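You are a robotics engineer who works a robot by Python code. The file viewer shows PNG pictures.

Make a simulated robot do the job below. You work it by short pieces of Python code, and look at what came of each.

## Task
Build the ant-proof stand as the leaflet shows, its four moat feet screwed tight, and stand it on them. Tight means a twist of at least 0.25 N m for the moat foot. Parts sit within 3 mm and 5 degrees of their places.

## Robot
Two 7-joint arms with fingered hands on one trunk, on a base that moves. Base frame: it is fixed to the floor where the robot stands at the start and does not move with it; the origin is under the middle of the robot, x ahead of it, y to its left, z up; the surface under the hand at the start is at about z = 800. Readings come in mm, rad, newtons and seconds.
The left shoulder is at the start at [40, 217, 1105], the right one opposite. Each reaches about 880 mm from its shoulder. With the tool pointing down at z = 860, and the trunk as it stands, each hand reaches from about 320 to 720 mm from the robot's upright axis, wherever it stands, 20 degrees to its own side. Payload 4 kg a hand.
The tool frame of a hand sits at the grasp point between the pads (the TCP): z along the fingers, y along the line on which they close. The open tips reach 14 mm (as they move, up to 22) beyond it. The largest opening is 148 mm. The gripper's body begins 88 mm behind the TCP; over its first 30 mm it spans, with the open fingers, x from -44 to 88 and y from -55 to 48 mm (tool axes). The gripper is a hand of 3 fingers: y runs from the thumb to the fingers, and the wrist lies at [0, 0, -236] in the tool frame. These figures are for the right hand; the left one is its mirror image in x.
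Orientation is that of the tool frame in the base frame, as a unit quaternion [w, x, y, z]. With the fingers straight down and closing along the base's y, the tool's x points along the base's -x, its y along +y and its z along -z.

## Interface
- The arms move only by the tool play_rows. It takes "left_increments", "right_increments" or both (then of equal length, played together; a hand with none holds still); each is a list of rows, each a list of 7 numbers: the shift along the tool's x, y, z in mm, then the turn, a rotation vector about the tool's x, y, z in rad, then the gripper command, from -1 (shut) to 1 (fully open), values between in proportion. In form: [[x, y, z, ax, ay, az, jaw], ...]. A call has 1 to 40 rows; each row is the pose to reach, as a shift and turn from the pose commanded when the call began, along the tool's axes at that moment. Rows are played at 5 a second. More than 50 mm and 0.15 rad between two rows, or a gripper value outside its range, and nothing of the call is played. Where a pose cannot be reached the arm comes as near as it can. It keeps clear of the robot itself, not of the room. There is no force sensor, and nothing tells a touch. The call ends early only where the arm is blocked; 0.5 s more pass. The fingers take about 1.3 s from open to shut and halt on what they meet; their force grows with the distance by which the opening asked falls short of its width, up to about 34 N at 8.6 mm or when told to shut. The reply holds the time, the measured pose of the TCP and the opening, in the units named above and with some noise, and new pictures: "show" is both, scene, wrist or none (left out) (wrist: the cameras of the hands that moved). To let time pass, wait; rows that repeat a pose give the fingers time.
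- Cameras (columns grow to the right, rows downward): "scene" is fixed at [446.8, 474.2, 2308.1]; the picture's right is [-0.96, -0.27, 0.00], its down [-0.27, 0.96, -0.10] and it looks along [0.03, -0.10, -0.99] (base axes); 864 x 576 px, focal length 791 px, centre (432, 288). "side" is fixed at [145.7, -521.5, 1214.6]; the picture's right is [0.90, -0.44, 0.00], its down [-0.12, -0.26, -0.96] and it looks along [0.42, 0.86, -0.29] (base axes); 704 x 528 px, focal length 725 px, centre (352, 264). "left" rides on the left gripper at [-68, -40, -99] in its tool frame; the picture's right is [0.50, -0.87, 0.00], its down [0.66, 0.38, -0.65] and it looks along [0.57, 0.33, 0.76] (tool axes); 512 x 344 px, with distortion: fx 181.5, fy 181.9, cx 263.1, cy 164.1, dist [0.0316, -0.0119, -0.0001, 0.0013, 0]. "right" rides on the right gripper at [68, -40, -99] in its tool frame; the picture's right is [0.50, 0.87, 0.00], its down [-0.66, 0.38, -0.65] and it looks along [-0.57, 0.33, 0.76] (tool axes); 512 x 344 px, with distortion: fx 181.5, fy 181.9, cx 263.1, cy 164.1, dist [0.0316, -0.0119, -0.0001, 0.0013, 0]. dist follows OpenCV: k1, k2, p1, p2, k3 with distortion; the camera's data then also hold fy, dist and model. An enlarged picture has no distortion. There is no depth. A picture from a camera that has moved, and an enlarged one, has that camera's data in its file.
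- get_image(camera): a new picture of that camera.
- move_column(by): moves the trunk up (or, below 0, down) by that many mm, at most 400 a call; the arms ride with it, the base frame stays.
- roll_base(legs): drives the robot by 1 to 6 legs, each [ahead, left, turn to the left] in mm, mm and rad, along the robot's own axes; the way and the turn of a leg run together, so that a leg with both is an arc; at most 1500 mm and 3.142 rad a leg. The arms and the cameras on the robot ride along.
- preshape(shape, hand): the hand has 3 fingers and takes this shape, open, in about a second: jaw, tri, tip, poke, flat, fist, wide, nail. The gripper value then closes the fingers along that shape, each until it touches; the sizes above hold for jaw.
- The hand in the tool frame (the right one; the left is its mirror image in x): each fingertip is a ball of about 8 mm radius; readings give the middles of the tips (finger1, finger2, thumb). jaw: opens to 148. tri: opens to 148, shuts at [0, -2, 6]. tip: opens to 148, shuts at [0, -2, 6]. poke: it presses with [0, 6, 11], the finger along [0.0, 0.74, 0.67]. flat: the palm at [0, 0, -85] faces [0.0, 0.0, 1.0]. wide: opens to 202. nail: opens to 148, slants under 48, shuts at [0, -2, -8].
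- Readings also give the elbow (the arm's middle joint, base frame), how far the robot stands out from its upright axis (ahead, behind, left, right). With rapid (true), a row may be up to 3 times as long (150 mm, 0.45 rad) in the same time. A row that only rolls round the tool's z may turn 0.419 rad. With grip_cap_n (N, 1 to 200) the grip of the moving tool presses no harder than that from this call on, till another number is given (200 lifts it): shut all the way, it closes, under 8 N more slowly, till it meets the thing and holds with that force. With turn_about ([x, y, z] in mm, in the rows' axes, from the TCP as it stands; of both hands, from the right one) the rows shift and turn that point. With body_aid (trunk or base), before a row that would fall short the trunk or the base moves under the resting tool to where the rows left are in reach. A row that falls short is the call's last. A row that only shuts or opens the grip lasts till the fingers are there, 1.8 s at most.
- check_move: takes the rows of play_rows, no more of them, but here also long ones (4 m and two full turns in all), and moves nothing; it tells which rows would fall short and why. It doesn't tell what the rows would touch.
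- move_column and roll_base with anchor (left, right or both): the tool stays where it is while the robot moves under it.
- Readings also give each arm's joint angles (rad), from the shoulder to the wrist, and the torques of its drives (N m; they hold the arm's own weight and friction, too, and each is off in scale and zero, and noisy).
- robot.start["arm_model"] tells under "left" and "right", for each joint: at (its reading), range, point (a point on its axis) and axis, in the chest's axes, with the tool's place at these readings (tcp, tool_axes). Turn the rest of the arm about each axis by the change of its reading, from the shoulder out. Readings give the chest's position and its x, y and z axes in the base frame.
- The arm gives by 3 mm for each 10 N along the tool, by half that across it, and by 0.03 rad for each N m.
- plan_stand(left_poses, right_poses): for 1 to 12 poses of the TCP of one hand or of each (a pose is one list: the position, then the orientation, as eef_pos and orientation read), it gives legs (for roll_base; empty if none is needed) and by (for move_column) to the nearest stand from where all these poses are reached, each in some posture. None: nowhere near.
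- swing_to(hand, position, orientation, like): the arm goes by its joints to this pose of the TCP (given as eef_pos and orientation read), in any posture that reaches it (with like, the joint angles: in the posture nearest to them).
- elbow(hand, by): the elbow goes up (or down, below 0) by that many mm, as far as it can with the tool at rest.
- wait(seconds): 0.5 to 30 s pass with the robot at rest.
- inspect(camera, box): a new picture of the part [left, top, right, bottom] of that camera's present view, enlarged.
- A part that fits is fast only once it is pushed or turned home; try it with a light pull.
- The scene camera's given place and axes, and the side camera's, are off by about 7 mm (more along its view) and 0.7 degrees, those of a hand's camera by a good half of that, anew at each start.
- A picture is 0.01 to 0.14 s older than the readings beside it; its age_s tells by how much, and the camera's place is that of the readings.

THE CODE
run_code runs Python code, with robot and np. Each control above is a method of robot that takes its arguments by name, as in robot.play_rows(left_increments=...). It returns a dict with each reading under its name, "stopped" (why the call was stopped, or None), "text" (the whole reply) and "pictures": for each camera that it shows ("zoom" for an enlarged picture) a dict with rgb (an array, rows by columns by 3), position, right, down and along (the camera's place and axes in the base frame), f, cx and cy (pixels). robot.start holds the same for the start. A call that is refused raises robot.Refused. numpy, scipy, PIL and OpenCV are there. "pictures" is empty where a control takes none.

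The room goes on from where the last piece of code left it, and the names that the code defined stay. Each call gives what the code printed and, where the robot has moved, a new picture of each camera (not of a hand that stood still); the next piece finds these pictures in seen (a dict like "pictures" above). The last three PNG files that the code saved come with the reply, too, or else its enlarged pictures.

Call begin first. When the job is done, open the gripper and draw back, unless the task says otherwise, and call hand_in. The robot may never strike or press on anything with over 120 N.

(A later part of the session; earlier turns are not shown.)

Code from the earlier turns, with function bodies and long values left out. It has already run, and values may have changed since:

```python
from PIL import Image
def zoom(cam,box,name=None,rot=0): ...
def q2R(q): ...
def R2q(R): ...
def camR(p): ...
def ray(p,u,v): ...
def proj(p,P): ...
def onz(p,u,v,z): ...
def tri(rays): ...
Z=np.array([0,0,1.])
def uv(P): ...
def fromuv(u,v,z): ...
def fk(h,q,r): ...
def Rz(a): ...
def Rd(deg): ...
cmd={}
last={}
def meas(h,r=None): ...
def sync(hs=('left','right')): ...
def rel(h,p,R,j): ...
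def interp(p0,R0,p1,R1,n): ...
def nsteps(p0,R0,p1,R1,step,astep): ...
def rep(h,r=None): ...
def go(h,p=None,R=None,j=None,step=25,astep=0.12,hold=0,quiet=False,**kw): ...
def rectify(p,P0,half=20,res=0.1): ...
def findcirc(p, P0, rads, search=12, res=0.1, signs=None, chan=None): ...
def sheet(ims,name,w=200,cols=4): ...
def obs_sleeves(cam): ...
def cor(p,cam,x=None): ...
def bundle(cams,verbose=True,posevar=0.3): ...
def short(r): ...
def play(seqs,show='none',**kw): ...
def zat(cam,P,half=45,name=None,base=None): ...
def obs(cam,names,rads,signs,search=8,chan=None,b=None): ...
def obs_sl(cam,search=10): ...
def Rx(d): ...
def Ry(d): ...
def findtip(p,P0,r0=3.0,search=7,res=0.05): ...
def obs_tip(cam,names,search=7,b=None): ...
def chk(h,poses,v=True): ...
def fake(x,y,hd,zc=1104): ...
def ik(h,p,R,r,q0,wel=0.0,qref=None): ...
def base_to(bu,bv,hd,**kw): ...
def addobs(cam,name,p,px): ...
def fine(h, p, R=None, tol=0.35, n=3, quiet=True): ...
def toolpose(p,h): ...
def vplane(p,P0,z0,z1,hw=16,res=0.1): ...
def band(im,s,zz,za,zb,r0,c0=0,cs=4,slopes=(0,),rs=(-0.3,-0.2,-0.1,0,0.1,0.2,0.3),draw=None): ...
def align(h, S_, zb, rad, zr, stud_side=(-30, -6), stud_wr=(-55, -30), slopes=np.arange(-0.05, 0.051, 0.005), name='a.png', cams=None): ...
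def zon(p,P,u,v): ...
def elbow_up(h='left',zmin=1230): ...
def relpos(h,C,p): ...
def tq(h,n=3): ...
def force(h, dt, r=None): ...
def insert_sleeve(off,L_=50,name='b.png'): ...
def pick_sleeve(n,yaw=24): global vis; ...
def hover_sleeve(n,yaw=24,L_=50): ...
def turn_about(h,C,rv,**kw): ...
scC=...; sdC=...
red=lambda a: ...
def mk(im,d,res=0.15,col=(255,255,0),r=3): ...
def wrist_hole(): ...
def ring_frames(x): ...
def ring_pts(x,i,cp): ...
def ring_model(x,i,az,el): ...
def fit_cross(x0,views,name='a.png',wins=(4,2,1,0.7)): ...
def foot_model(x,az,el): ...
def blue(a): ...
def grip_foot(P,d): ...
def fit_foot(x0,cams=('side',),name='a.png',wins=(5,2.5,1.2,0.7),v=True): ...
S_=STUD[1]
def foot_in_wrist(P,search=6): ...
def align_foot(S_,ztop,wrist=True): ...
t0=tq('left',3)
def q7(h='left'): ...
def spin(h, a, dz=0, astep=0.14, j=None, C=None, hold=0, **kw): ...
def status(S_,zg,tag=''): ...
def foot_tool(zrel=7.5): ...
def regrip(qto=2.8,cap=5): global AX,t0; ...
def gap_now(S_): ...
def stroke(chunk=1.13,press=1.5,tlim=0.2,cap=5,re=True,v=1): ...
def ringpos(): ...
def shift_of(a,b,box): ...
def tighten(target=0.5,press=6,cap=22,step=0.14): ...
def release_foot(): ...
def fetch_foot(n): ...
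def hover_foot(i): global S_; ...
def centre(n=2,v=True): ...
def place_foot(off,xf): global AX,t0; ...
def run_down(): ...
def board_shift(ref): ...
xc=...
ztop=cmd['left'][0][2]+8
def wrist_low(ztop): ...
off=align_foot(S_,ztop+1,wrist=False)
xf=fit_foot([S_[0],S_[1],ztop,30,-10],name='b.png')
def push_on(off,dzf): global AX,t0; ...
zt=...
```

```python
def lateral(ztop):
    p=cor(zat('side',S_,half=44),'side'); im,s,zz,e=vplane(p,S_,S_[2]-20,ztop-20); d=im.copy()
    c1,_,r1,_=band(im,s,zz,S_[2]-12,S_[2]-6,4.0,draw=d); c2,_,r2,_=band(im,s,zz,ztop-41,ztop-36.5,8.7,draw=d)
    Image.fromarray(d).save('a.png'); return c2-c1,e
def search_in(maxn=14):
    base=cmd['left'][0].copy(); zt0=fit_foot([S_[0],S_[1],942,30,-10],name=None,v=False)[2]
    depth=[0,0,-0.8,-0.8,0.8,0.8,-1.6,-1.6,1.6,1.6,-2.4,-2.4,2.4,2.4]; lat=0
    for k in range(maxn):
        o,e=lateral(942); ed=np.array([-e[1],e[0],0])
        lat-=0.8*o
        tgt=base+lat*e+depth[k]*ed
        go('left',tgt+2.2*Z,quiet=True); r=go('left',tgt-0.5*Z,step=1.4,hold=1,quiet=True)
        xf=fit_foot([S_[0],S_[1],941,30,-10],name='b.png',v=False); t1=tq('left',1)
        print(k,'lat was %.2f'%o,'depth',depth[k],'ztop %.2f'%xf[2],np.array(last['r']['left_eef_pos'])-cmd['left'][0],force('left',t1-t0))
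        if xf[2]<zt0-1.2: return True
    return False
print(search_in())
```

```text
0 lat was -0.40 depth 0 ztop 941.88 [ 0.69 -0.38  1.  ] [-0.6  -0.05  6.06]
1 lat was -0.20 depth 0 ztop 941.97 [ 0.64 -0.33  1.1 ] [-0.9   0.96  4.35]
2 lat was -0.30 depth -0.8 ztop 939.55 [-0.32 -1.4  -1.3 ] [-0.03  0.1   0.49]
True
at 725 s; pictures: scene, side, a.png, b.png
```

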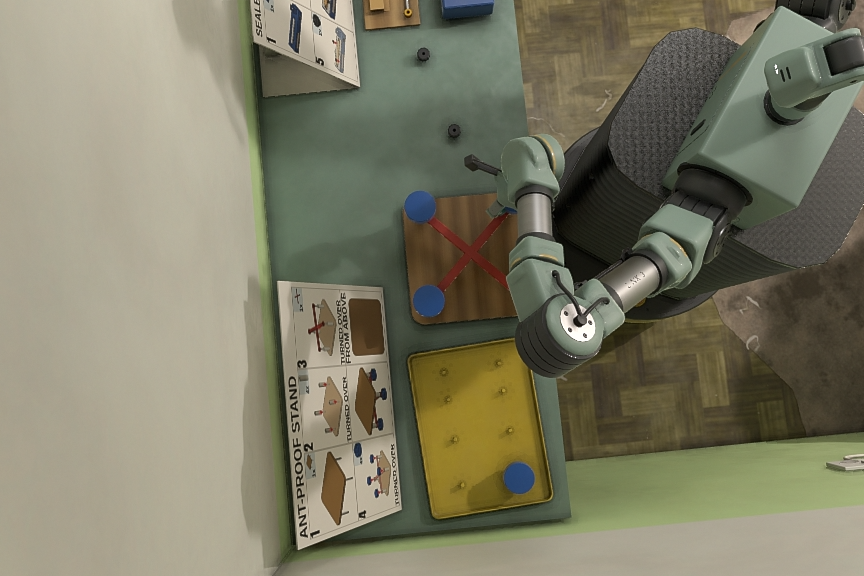

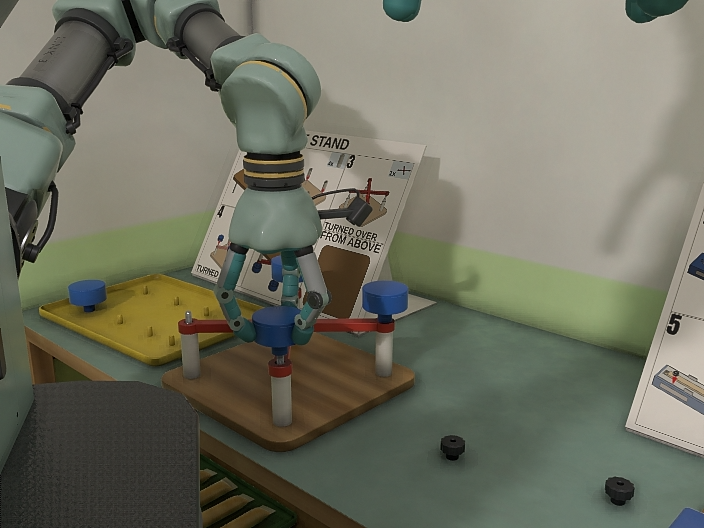

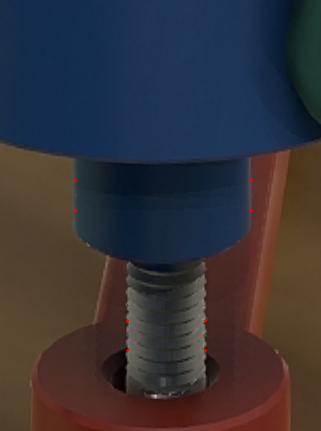

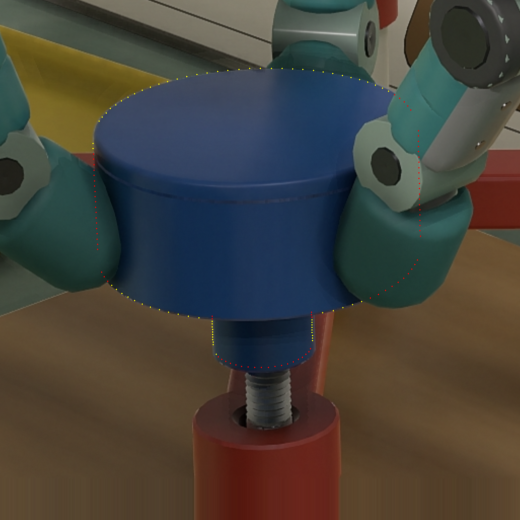

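```python
def slide_on(zt0):
    global AX
    x,y,z=cmd['left'][0]; dzf=zt0-z
    for zt in [938,936.5,935,933.5,932,931,930]:
        if zt>zt0-0.8: continue
        r=go('left',(x,y,zt-dzf),step=2,hold=1,quiet=True); t1=tq('left',2); F=force('left',t1-t0)
        print(zt,np.array(last['r']['left_eef_pos'])-cmd['left'][0],F)
        if F[2]>3.5: break
    AX=cmd['left'][0].copy()
    return fit_foot([S_[0],S_[1],zt+1,30,-10],name='b.png')[2]
zt=slide_on(939.8)
if abs(zt-932.6)<1.3:
    # regrip first, as the fingers have shifted
    go('left',j=0.1,hold=1,quiet=True); go('left',cmd['left'][0]*[1,1,0]+[0,0,924.8],R=Rd(24),quiet=True)
    regrip(qto=q7()); go('left',cmd['left'][0]-2*Z,quiet=True)
    print(run_down()); xf=fit_foot([S_[0],S_[1],928,0,0],name='b.png'); rep('left')
```

```text
938 [ 0.68 -0.3   0.7 ] [-0.01 -0.07 -0.31]
936.5 [-0.42  0.   -0.  ] [-0.31 -0.42  0.5 ]
935 [ 0.48 -0.7  -1.2 ] [-0.87 -1.19  0.3 ]
933.5 [-0.22 -0.5  -0.2 ] [-0.87 -1.97  0.7 ]
932 [0.58 0.6  1.5 ] [-1.14 -0.92  3.56]
foot [390.14 152.81 932.21  32.75  -8.7 ] med 0.06 n [79]
  centre [-1.36  0.21] dz 1.51 e 0.08
  centre [-0.54 -0.08] dz 0.78 e 0.09
regrip 50.7 [33.32 31.07 34.  ] q7 -0.185 t7 0.11 [ 0.36  0.6  -1.08]
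twist [0.06 0.12 0.09]
  centre [ 1.14 -0.6 ] dz 1.00 e 0.09
  centre [ 1.17 -0.55] dz 1.29 e 0.10
regrip 50.6 [33.22 31.73 32.71] q7 2.794 t7 0.08 [-0.44  1.7  -1.03]
twist [ 0.08  0.06 -0.05  0.09  0.07]
  centre [-0.24  0.23] dz 0.72 e 0.09
regrip 53.4 [33.85 33.68 34.3 ] q7 2.796 t7 0.12 [ 0.33 -0.09 -0.23]
twist [0.1  0.12 0.17 0.14 0.1 ]
  centre [-0.66 -0.34] dz 1.13 e 0.09
  centre [-0.64 -0.24] dz 1.24 e 0.11
regrip 51.2 [33.47 33.15 33.1 ] q7 2.801 t7 0.07 [-0.27  0.23 -0.86]
twist [0.07 0.04 0.04 0.07 0.07]
  centre [ 0.43 -0.01] dz 0.26 e 0.10
regrip 51.7 [32.81 32.96 32.7 ] q7 2.793 t7 0.08 [-0.05  0.15 -0.7 ]
twist [0.06 0.08 0.06 0.1  0.07 0.12 0.06 0.09 0.06 0.04 0.05 0.12]
  centre [0.94 0.43] dz 0.11 e 0.08
  centre [ 0.06 -0.  ] dz 0.32 e 0.06
regrip 53.0 [34.27 33.62 34.2 ] q7 2.779 t7 0.09 [ 0.45  0.6  -0.77]
twist [0.23] q7 2.323
turned 25.495
True
foot [391.09 152.47 926.97  35.78  -8.78] med 0.04 n [88]
left t 860.0 p [392.8 151.9 919.5] err [ 1.64 -0.69  1.77] rot(mrad,base) [ 0.   -0.    6.25] w 53.9 
   q [-0.431, 2.271, 0.48, 2.424, -1.52, 1.265, 2.323] tq [8.96, 6.64, 2.96, -1.98, 0.11, 0.08, -0.14] elb uv [ 414.47  261.23 1276.6 ]
at 860 s; pictures: scene, left, side, b.png
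```

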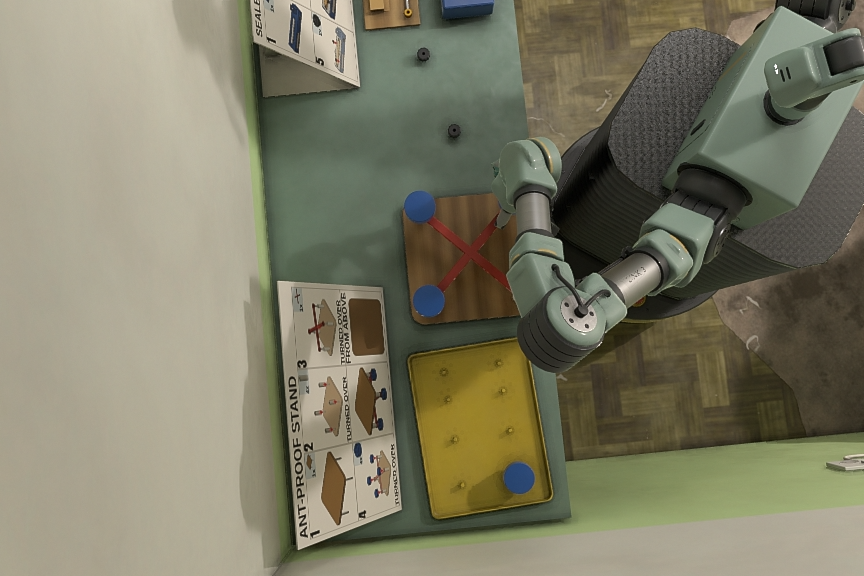

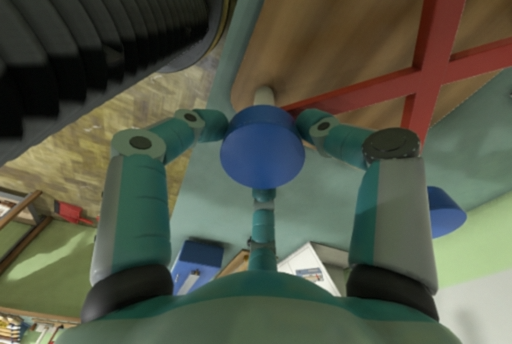

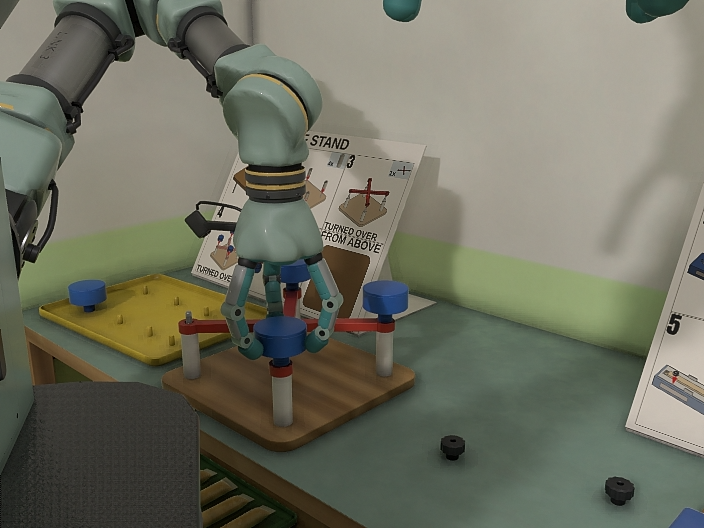

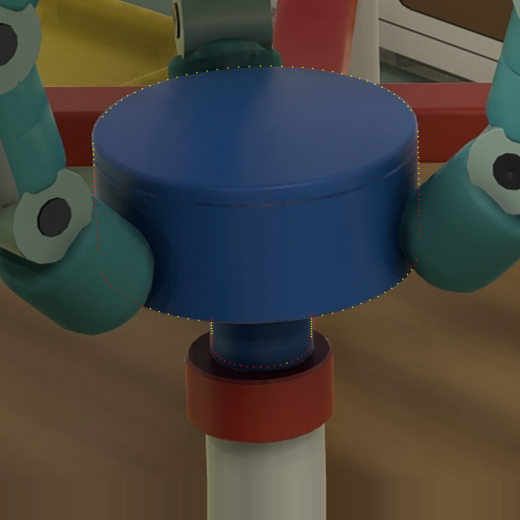

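```python
tw=tighten()
if tw>=0.48:
    release_foot()
    go('left',(380,470,1000),Rd(24),j=0.1,quiet=True)
    xc=fit_cross(xc,[('side',0),('side',2),('side',3),('scene',0)],name='c.png')
    fetch_foot('f3'); off,xf=hover_foot(0)
```

```text
press [-0.68  2.55 15.  ] twist 0.06
  q7 2.19 twist 0.17 [-1.97  2.97 15.76] [0 0 0 0 0 0]
  q7 2.05 twist 0.18 [-1.9   2.86 16.1 ] [0 0 0 0 0 0]
  q7 1.92 twist 0.23 [-1.88  2.77 16.47] [0 0 0 0 0 0]
  q7 1.78 twist 0.26 [-2.2   3.01 15.46] [0 0 0 0 0 0]
  q7 1.64 twist 0.29 [-2.19  3.2  16.31] [0 0 0 0 0 0]
  q7 1.50 twist 0.32 [-4.04  2.79 16.31] [0 0 0 0 0 0]
  q7 1.36 twist 0.36 [-4.17  2.87 16.51] [0 0 0 0 0 0]
  q7 1.23 twist 0.44 [-2.76  3.24 16.2 ] [0 0 0 0 0 0]
  q7 1.09 twist 0.49 [-2.39  2.86 16.25] [0 0 0 0 0 0]
  q7 0.95 twist 0.51 [-2.68  2.83 16.25] [0 0 0 0 0 0]
x [439.82 262.21 885.06   2.38   0.67  -7.49  12.76   5.11] med 0.07745652719594252
 ring 0 minus stud [  1.04   4.3  -26.03]
 ring 1 minus stud [  1.17   2.98 -26.02]
 ring 2 minus stud [  0.22   2.62 -25.87]
 ring 3 minus stud [ -0.5    4.01 -25.7 ]
elbow 1211.4 -> [ 277.48  394.43 1261.7 ]
left t 894.7 p [241.8 635.4 959.6] err [-1.92 -0.14 -0.4 ] rot(mrad,base) [0.   0.   2.19] w 81.1 
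   q [0.806, 2.353, -1.23, 1.517, -1.529, 1.641, -2.19] tq [-4.01, 11.76, 4.38, -2.47, 0.02, -0.17, 0.09] elb uv [ 179.14  432.41 1237.5 ]
left t 897.3 p [241.8 635.2 838.7] err [-1.92 -0.34 -0.3 ] rot(mrad,base) [-0.42  1.96  2.19] w 81.1 
   q [1.0, 2.239, -1.524, 1.604, -1.602, 1.374, -1.991] tq [-3.94, 8.89, 4.54, -1.82, 0.06, -0.18, 0.16] elb uv [ 191.09  456.35 1178.  ]
  centre [3.   0.73] dz 0.37 e 0.10
  centre [-0.01 -0.01] dz 1.14 e 0.08
51.8 [[-28.0, 16.6, 4.6], [27.2, 16.1, 4.6], [-0.2, -33.2, 4.8]] [-0.27 -0.01  0.68]
51.8 [-0.58  0.71 -1.03]
51.8 [-0.28  0.69 -0.19]
51.7 [ 0.25  0.38 -1.75]
51.7 [ 0.14  0.3  -1.09]
left t 910.8 p [327.9 312.2 980.5] err [-2.38  0.52 -1.5 ] rot(mrad,base) [-0.42  1.96  2.19] w 51.7 
   q [0.574, 2.182, -0.363, 2.372, -1.524, 1.688, -0.942] tq [1.82, 9.57, 3.51, -2.49, 0.0, -0.17, 0.16] elb uv [ 257.61  410.2  1251.2 ]
foot [328.89 311.98 991.43  31.91  -4.78] med 0.08 n [106]
[-1.38  0.3   9.43]
side stud 0.20 (r 3.9) stem -1.60 (r 8.7)
wrist stud -0.10 (r 4.0) foot -0.32 (r 27.8) in tool [ -0.13  -1.32 -10.89]
offset [-1.84  0.02]
at 911 s; pictures: scene, left, side, c.png, b.png, a.png
```

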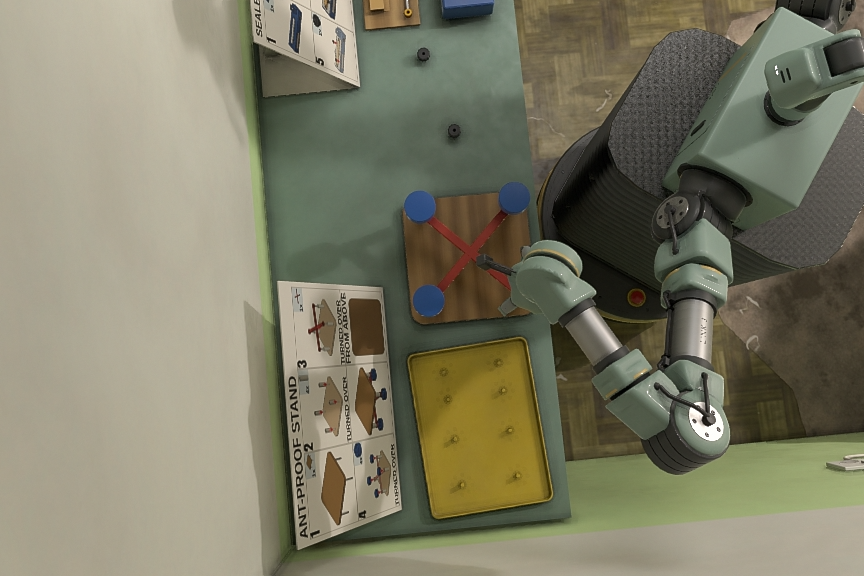

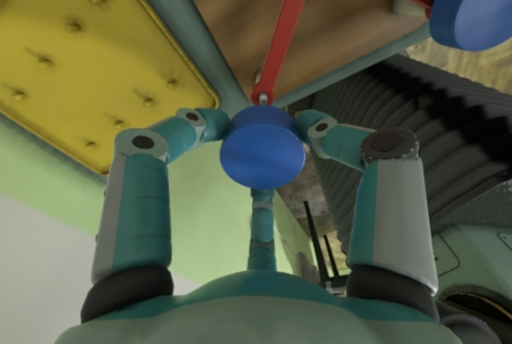

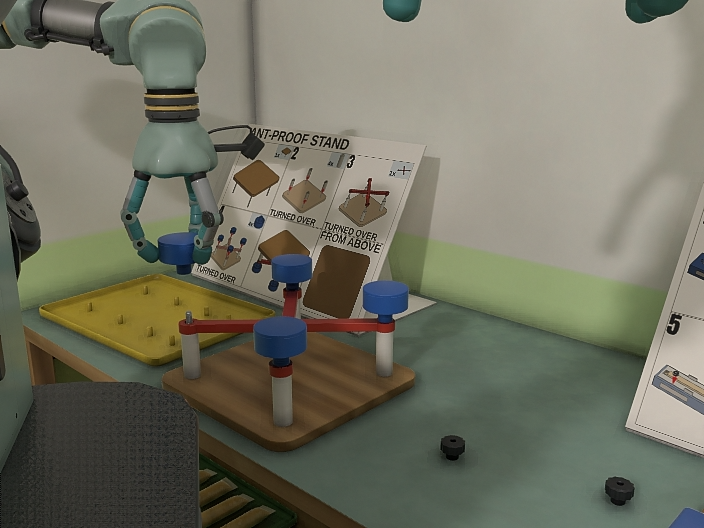

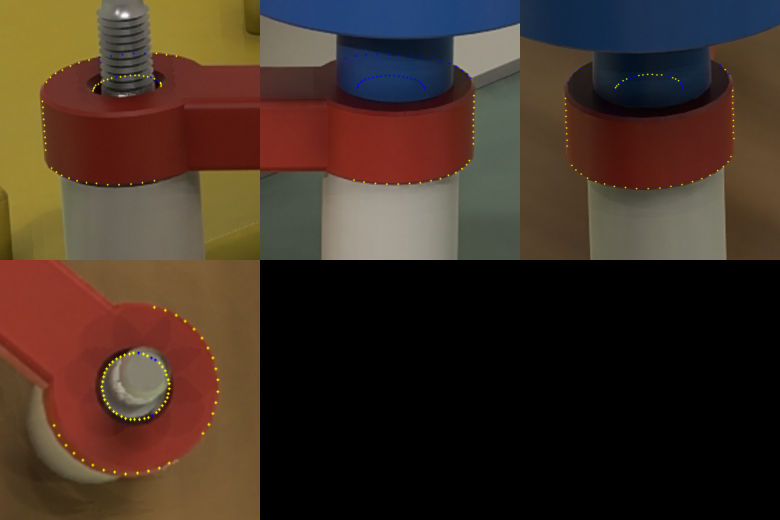

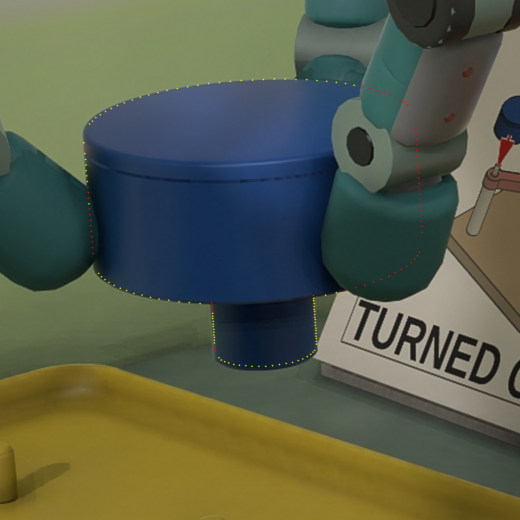

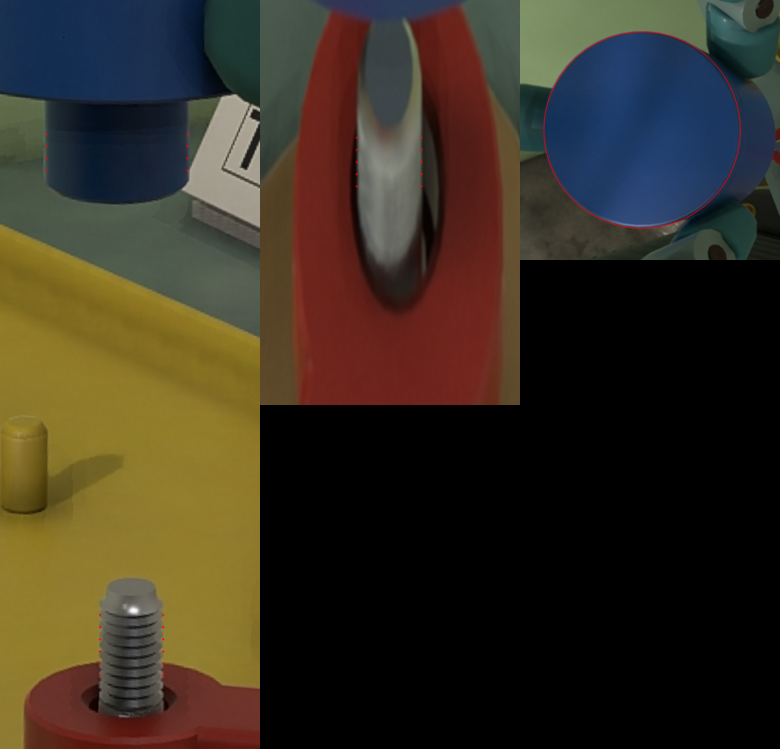

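```python
zt=place_foot(off,xf)
if zt>939:
    if search_in(): zt=slide_on(fit_foot([S_[0],S_[1],940,30,-10],name=None)[2])
if abs(zt-932.6)<1.3:
    go('left',j=0.1,hold=1,quiet=True); go('left',cmd['left'][0]*[1,1,0]+[0,0,924.8],R=Rd(24),quiet=True)
    regrip(qto=q7()); go('left',cmd['left'][0]-2*Z,quiet=True)
    print(run_down()); xf=fit_foot([S_[0],S_[1],928,0,0],name='b.png'); rep('left')
```

```text
side stud 0.20 (r 3.9) stem 2.00 (r 8.9)
offset [ 1.76 -0.38]
942 [-0.28 -0.63 -0.37] [ 0.07 -0.32 -0.25]
940 [ 0.42 -1.03 -0.87] [ 0.01 -0.1   0.61]
938 [-0.08 -2.33 -0.57] [ 0.07 -0.29  1.27]
935.5 [-0.18 -1.23 -0.07] [ 0.25 -0.09  0.09]
933.5 [-0.38  0.07 -0.17] [ 0.06 -0.13  0.88]
932 [-1.58  0.27  0.43] [ 1.49 -0.38  2.29]
931 [-1.48  0.37  1.23] [ 0.21 -0.66  4.9 ]
foot [330.2  311.7  932.33  29.23 -10.02] med 0.05 n [89]
  centre [-0.91  0.02] dz 1.28 e 0.06
  centre [-0.22 -0.09] dz 0.39 e 0.05
regrip 51.2 [33.79 33.21 32.7 ] q7 -0.798 t7 0.09 [ 0.7  -0.57 -1.07]
twist [0.1  0.07]
  centre [1.89 0.03] dz 1.19 e 0.10
  centre [-0.34  0.04] dz 1.19 e 0.11
regrip 51.0 [33.6  32.16 33.2 ] q7 2.798 t7 0.10 [-1.44  1.26  0.05]
twist [0.09 0.12 0.07 0.1  0.04]
  centre [-0.29  0.17] dz 0.46 e 0.10
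regrip 51.9 [34.65 33.63 34.6 ] q7 2.791 t7 0.10 [-1.11  0.34  0.07]
twist [0.05 0.08 0.14 0.07 0.13]
  centre [-0.07 -0.25] dz 0.98 e 0.10
regrip 50.6 [33.65 32.52 32.5 ] q7 2.8 t7 0.06 [-0.27  0.02 -2.38]
twist [0.04 0.03 0.1  0.02 0.06]
  centre [ 0.23 -0.14] dz 0.90 e 0.09
regrip 49.9 [32.34 34.25 33.2 ] q7 2.801 t7 0.11 [-1.3   1.11  0.9 ]
twist [0.07 0.08 0.14 0.08 0.08 0.13 0.13 0.15 0.12 0.11 0.1  0.12]
  centre [-0.08  0.01] dz 1.14 e 0.09
regrip 51.3 [33.22 32.86 34.7 ] q7 2.806 t7 0.08 [-1.03  0.15 -0.64]
twist [0.08 0.14 0.19 0.11 0.31] q7 0.464
turned 26.738000000000003
True
foot [330.57 311.62 927.21  32.56  -8.04] med 0.06 n [91]
left t 1053.4 p [330.4 312.  918.3] err [-0.78  0.14  0.82] rot(mrad,base) [-1.36 -1.47  9.2 ] w 51.6 
   q [0.454, 2.187, -0.522, 2.463, -1.585, 1.374, 0.464] tq [1.76, 9.72, 4.11, -1.92, 0.12, -0.42, -0.23] elb uv [ 275.33  400.45 1254.9 ]
at 1053 s; pictures: scene, left, side, a.png, b.png
```

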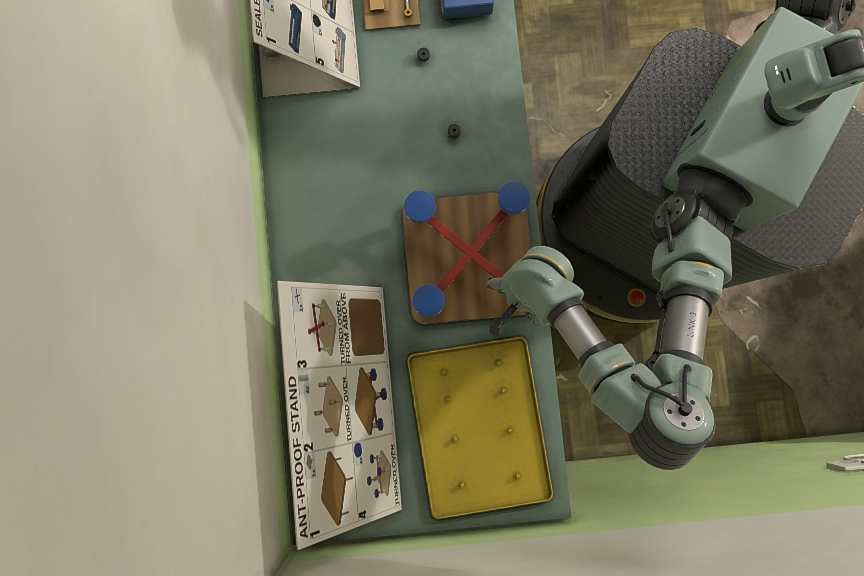

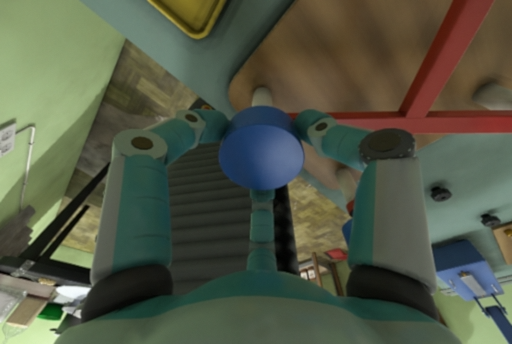

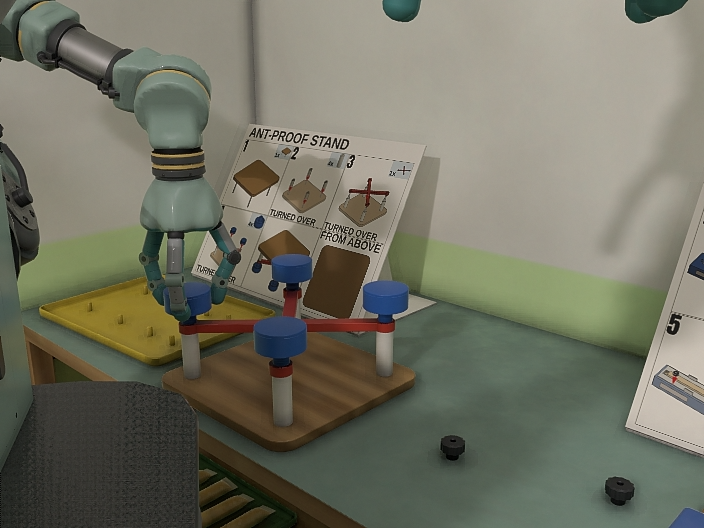

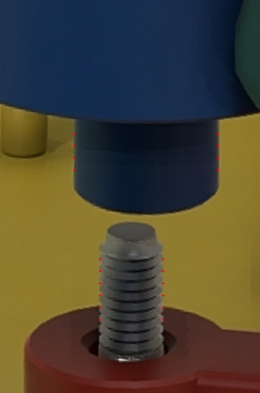

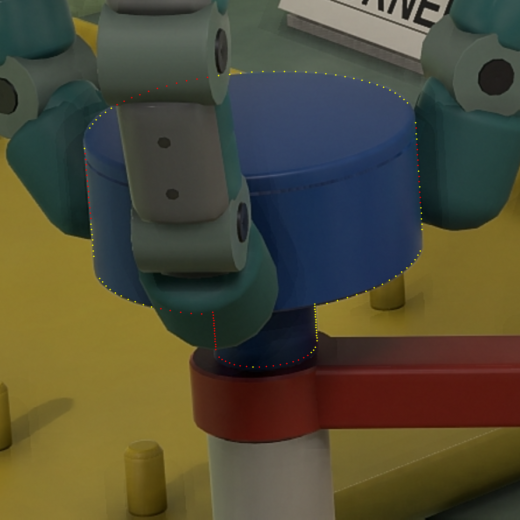

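```python
tw=tighten(); release_foot()
def recheck(i):
    Q=ring_frames(xc)[i][0]
    go('left',(Q[0],Q[1],990),Rd(24),j=0.1,quiet=True); go('left',(Q[0],Q[1],945),quiet=True); go('left',(Q[0],Q[1],919.5),step=10,hold=1,quiet=True)
    regrip(qto=q7(),cap=22); print('foot',i)
    tw=tighten(target=0.46,step=0.035); release_foot(); return tw
if tw>=0.48: print([recheck(i) for i in (1,2,3)])
```

```text
press [-0.65 -0.61 14.41] twist 0.30
  q7 0.34 twist 0.37 [-3.06  0.03 14.86] [0 0 0 0 0 0]
  q7 0.20 twist 0.40 [-2.86 -0.16 15.4 ] [0 0 0 0 0 0]
  q7 0.05 twist 0.45 [-3.41 -0.03 14.79] [0 0 0 0 0 0]
  q7 -0.08 twist 0.49 [-3.78  0.27 16.24] [0 0 0 0 0 0]
  q7 -0.22 twist 0.53 [-3.4   0.02 14.01] [0 0 0 0 0 0]
  centre [ 2.92 -0.01] dz -0.99 e 0.09
  centre [0.45 0.28] dz 0.16 e 0.10
regrip 49.2 [32.13 32.89 31.4 ] q7 -1.154 t7 0.10 [-0.2  -2.07 -2.26]
foot 1
press [-1.53 -2.41  7.67] twist -0.15
  q7 -1.19 twist -0.10 [-2.28 -0.51  8.89] [0 0 0 0 0 0]
  q7 -1.21 twist 0.10 [-1.23 -0.56  8.77] [0 0 0 0 0 0]
  q7 -1.24 twist 0.34 [-0.32 -1.52  8.88] [-3  0 -1 -1 -1  0]
  q7 -1.27 twist 0.46 [-1.46 -2.68  9.1 ] [-4 -1 -1 -1 -2  0]
  centre [-1.23 -0.87] dz 0.48 e 0.10
  centre [-0.04 -0.3 ] dz 0.15 e 0.10
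regrip 51.7 [32.11 31.91 33.3 ] q7 -0.796 t7 0.09 [-0.39 -0.8  -0.73]
foot 2
press [-1.2  -1.35  9.7 ] twist 0.10
  q7 -0.82 twist 0.28 [ 0.01 -0.75  9.71] [0 0 0 0 0 0]
  q7 -0.84 twist 0.46 [-0.82  0.51 11.02] [0 0 0 0 0 0]
  q7 -0.88 twist 0.53 [-1.8   1.38 11.04] [0 0 0 0 0 0]
  centre [-2.05  3.3 ] dz 0.61 e 0.06
  centre [-0.9 -0.2] dz 0.23 e 0.10
regrip 48.4 [31.18 32.15 30.7 ] q7 -0.192 t7 0.08 [ 0.71 -2.26 -1.55]
foot 3
press [ 1.97 -1.   10.49] twist -0.03
  q7 -0.21 twist 0.11 [ 1.12  0.98 10.54] [0 0 0 0 0 0]
  q7 -0.24 twist 0.26 [ 0.56 -0.31 12.6 ] [0 0 0 0 0 0]
  q7 -0.28 twist 0.44 [-0.3  -0.42 12.7 ] [0 0 0 0 0 0]
  q7 -0.31 twist 0.46 [-0.15 -0.37 10.47] [-1  0  0  0  0  0]
  q7 -0.34 twist 0.49 [-0.72  0.74 10.07] [-1  0  0  0  0  0]
[np.float64(0.46499999999999997), np.float64(0.525), np.float64(0.495)]
at 1146 s; pictures: scene, left, side, 1685_zoom.png, 1689_zoom.png, 1693_zoom.png
```

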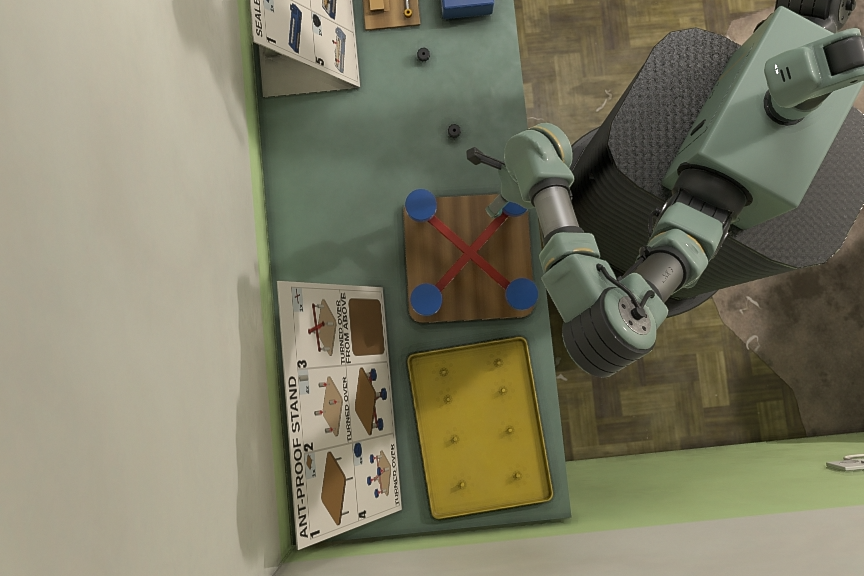

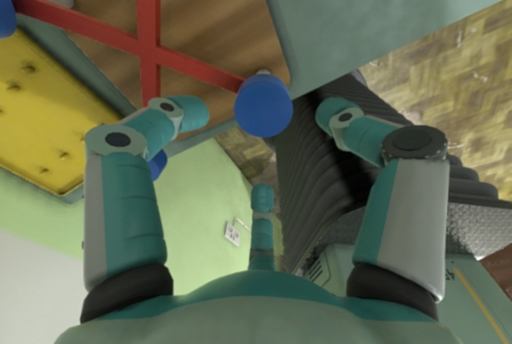

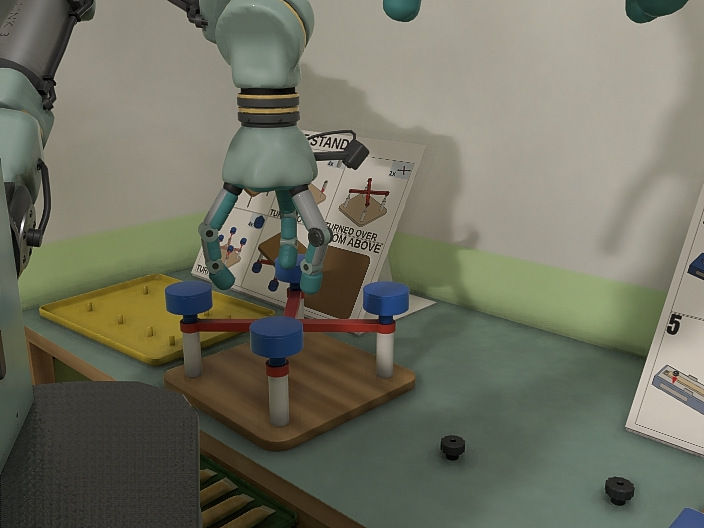

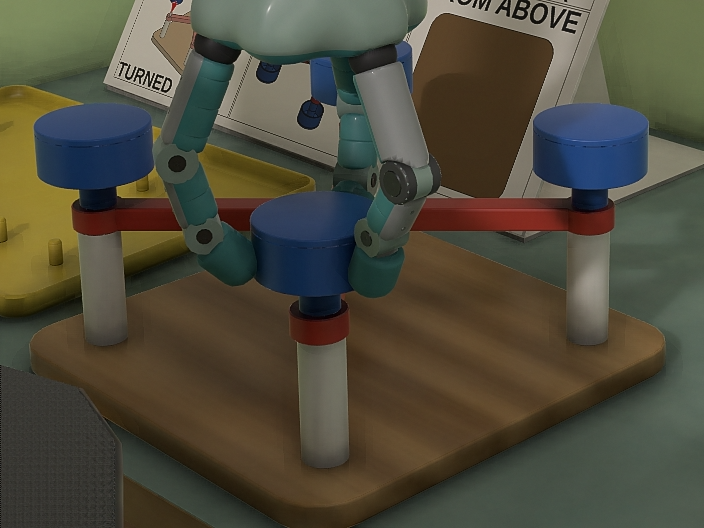

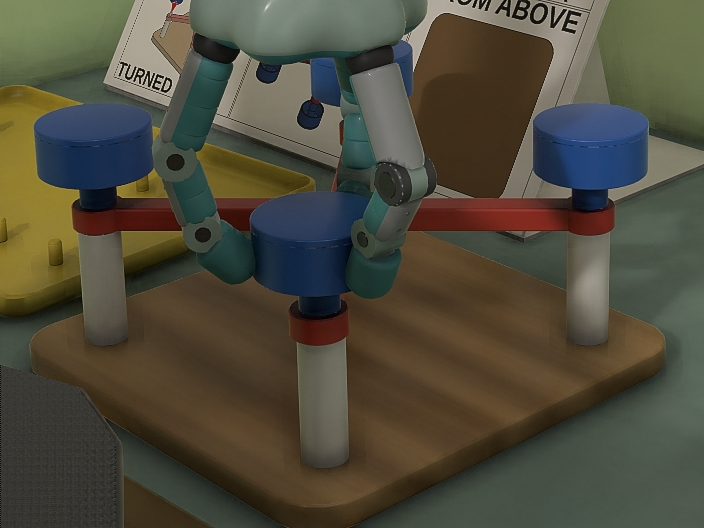

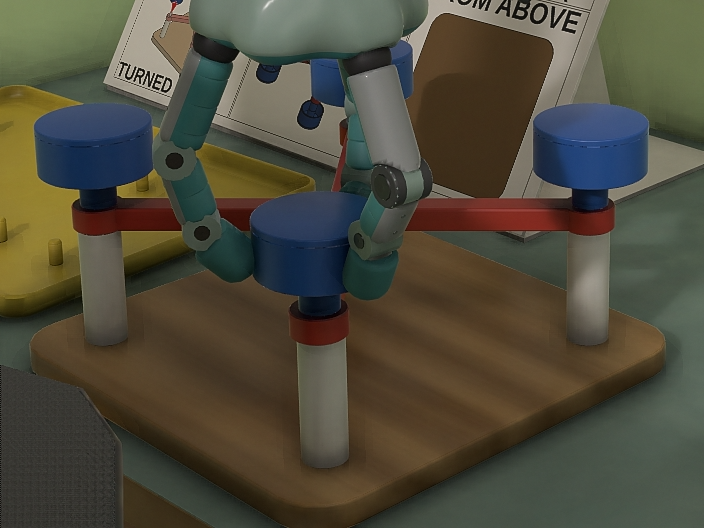

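```python
go('left',(380,450,1020),Rd(24),j=0.1,quiet=True)
xc=fit_cross(xc+[0,-3,0,0,0,-20,0,0],[('side',0),('side',2),('side',3)],name=None)
pA=cor(zoom('scene',[385,165,565,345],'a.png'),'scene'); pB=cor(zoom('side',[150,250,430,460],'b.png'),'side')
pC=cor(zoom('side',[400,410,520,490],'c.png'),'side')
def feet_scene(p,guess,z=927.0):
    out=[]
    for g in guess:
        C,rs,e_,im=findcirc(p,np.array([g[0],g[1],z]),[27.8],10,res=0.2,signs=[-1],chan=lambda a:30*np.exp(blue(a))); out.append(C); print(C,uv(C),rs,round(e_,2))
    return np.array(out)
FT=feet_scene(pA,[q[0] for q in ring_frames(xc)])
```

```text
Traceback (most recent call last):
  File "code73", line 3, in <module>
    xc=fit_cross(xc+[0,-3,0,0,0,-20,0,0],[('side',0),('side',2),('side',3)],name=None)
  File "code44", line 53, in fit_cross
    sheet(ims,name,w=260,cols=3)
    ~~~~~^^^^^^^^^^^^^^^^^^^^^^^
  File "code8", line 41, in sheet
    Image.fromarray(S).save(name)
    ~~~~~~~~~~~~~~~~~~~~~~~^^^^^^
ValueError: unknown file extension:
at 1149 s; pictures: scene, left, side, 1702_zoom.png, 1704_zoom.png, 1706_zoom.png
```

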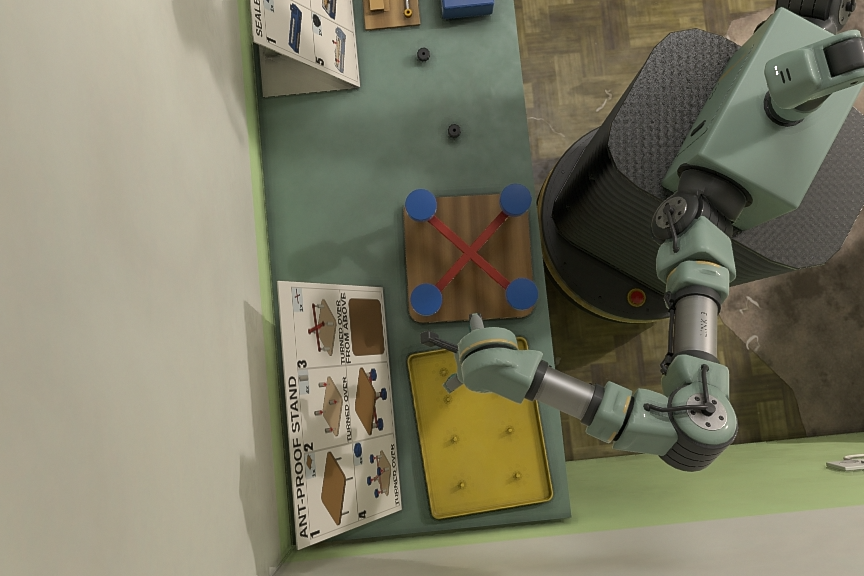

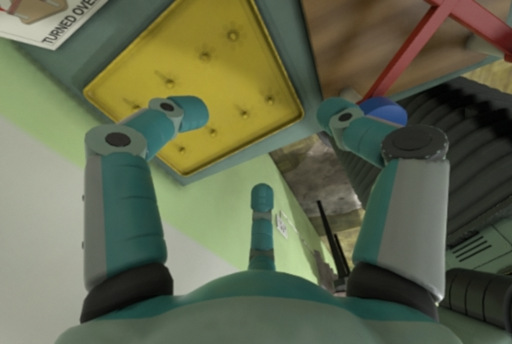

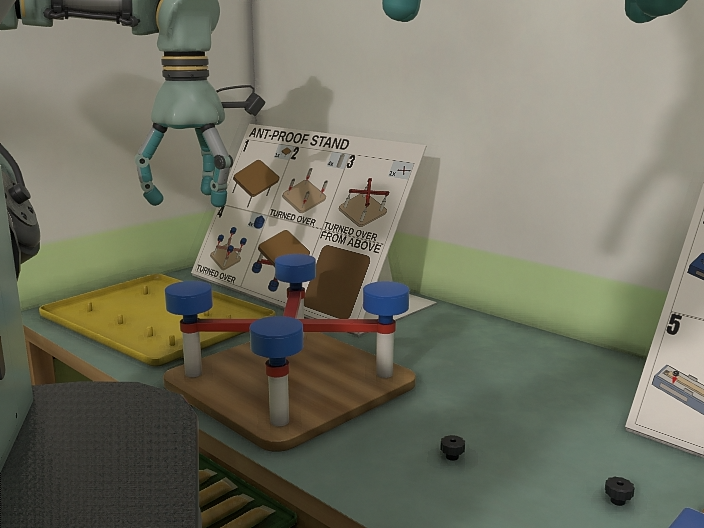

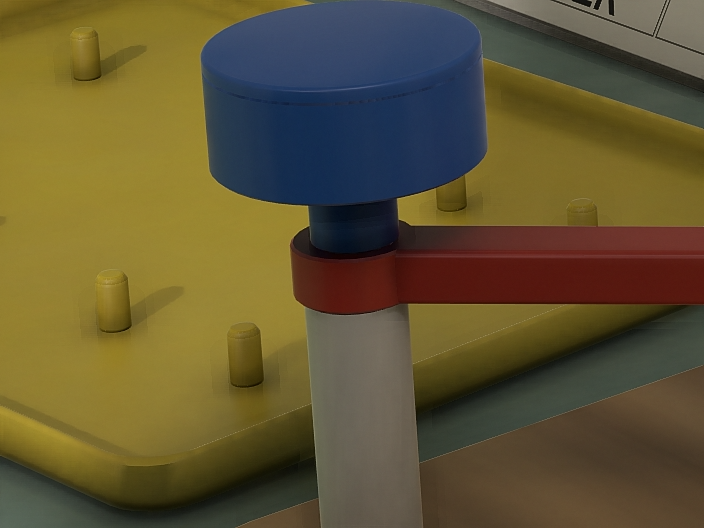

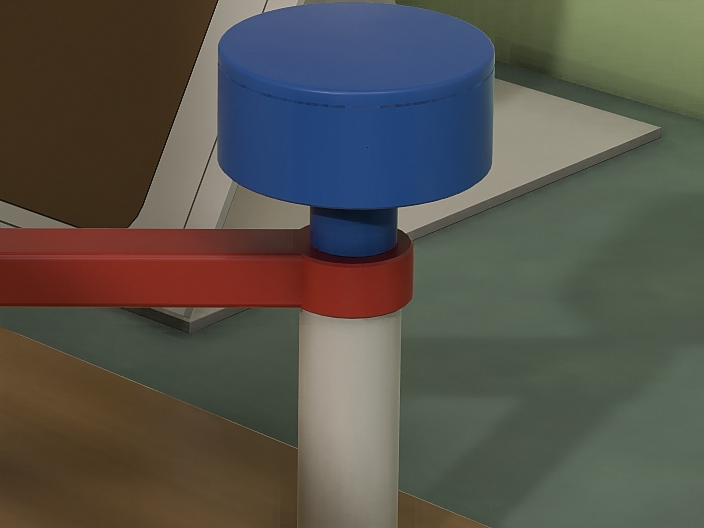

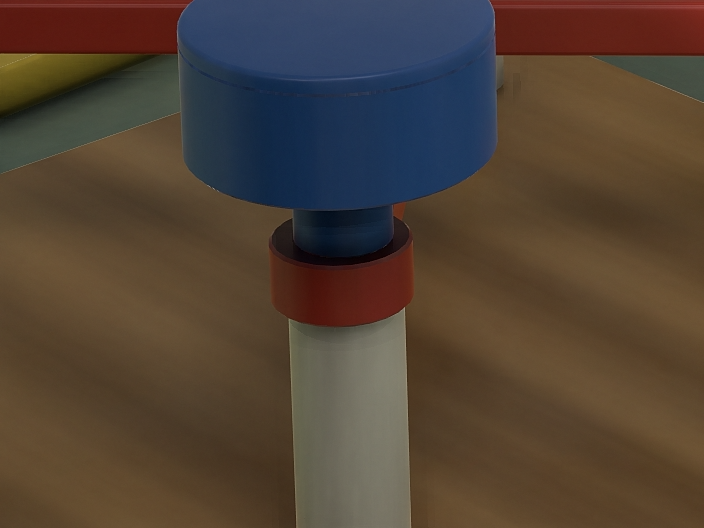

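```python
pA=cor(zoom('scene',[385,165,565,345],'a.png'),'scene'); pB=cor(zoom('side',[150,250,430,460],'b.png'),'side')
def feet_scene(p,guess,z=927.0):
    out=[]
    for g in guess:
        C,rs,e_,im=findcirc(p,np.array([g[0],g[1],z]),[27.8],12,res=0.2,signs=[-1],chan=lambda a:30*np.exp(blue(a))); out.append(C); print(C,uv(C),rs,round(e_,2))
    return np.array(out)
FT=feet_scene(pA,[q[0] for q in ring_frames(xc)])
SC=FT.mean(0); syaw=np.degrees(np.arctan2(*((FT[1]+FT[2]-FT[0]-FT[3])[[1,0]]))); print(SC,uv(SC),syaw)
for n,a,b in [('leaf top r',(278,282),(426,146)),('leaf bot r',(384,287),(358,333)),('knob',(454,131),(452,441)),('knob',(423,54),(620,484))]:
    P,e=tri([ray(scC,*a),ray(sdC,*b)]); print(n,uv(P),e)
print(uv(onz(sdC,437,301,801)),uv(onz(scC,409,355,808)),uv(onz(scC,525,338,808)))
```

```text
[333.23 315.6  927.  ] [422.02 180.39 927.  ] [np.float64(27.95666264039359)] 0.05
[494.04 370.35 927.  ] [591.84 175.94 927.  ] [np.float64(28.067368945812788)] 0.09
[548.86 209.26 927.  ] [587.37   5.84 927.  ] [np.float64(28.06230030402731)] 0.05
[387.98 154.42 927.  ] [417.46  10.22 927.  ] [np.float64(27.909442893080683)] 0.05
[441.03 262.41 927.  ] [504.67  93.1  927.  ] 18.811134503671408
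leaf top r [ 826.07  139.43 1062.99] [0.97, 0.97]
leaf bot r [672.22 134.75 806.62] [1.23, 1.23]
knob [ 510.86 -155.33  817.57] [0.8, 0.8]
knob [ 558.23 -314.72  817.41] [0.98, 0.98]
[874.55 143.67 801.  ] [633.88 269.49 808.  ] [410.73 255.73 808.  ]
at 1149 s; pictures: a.png, b.png
```

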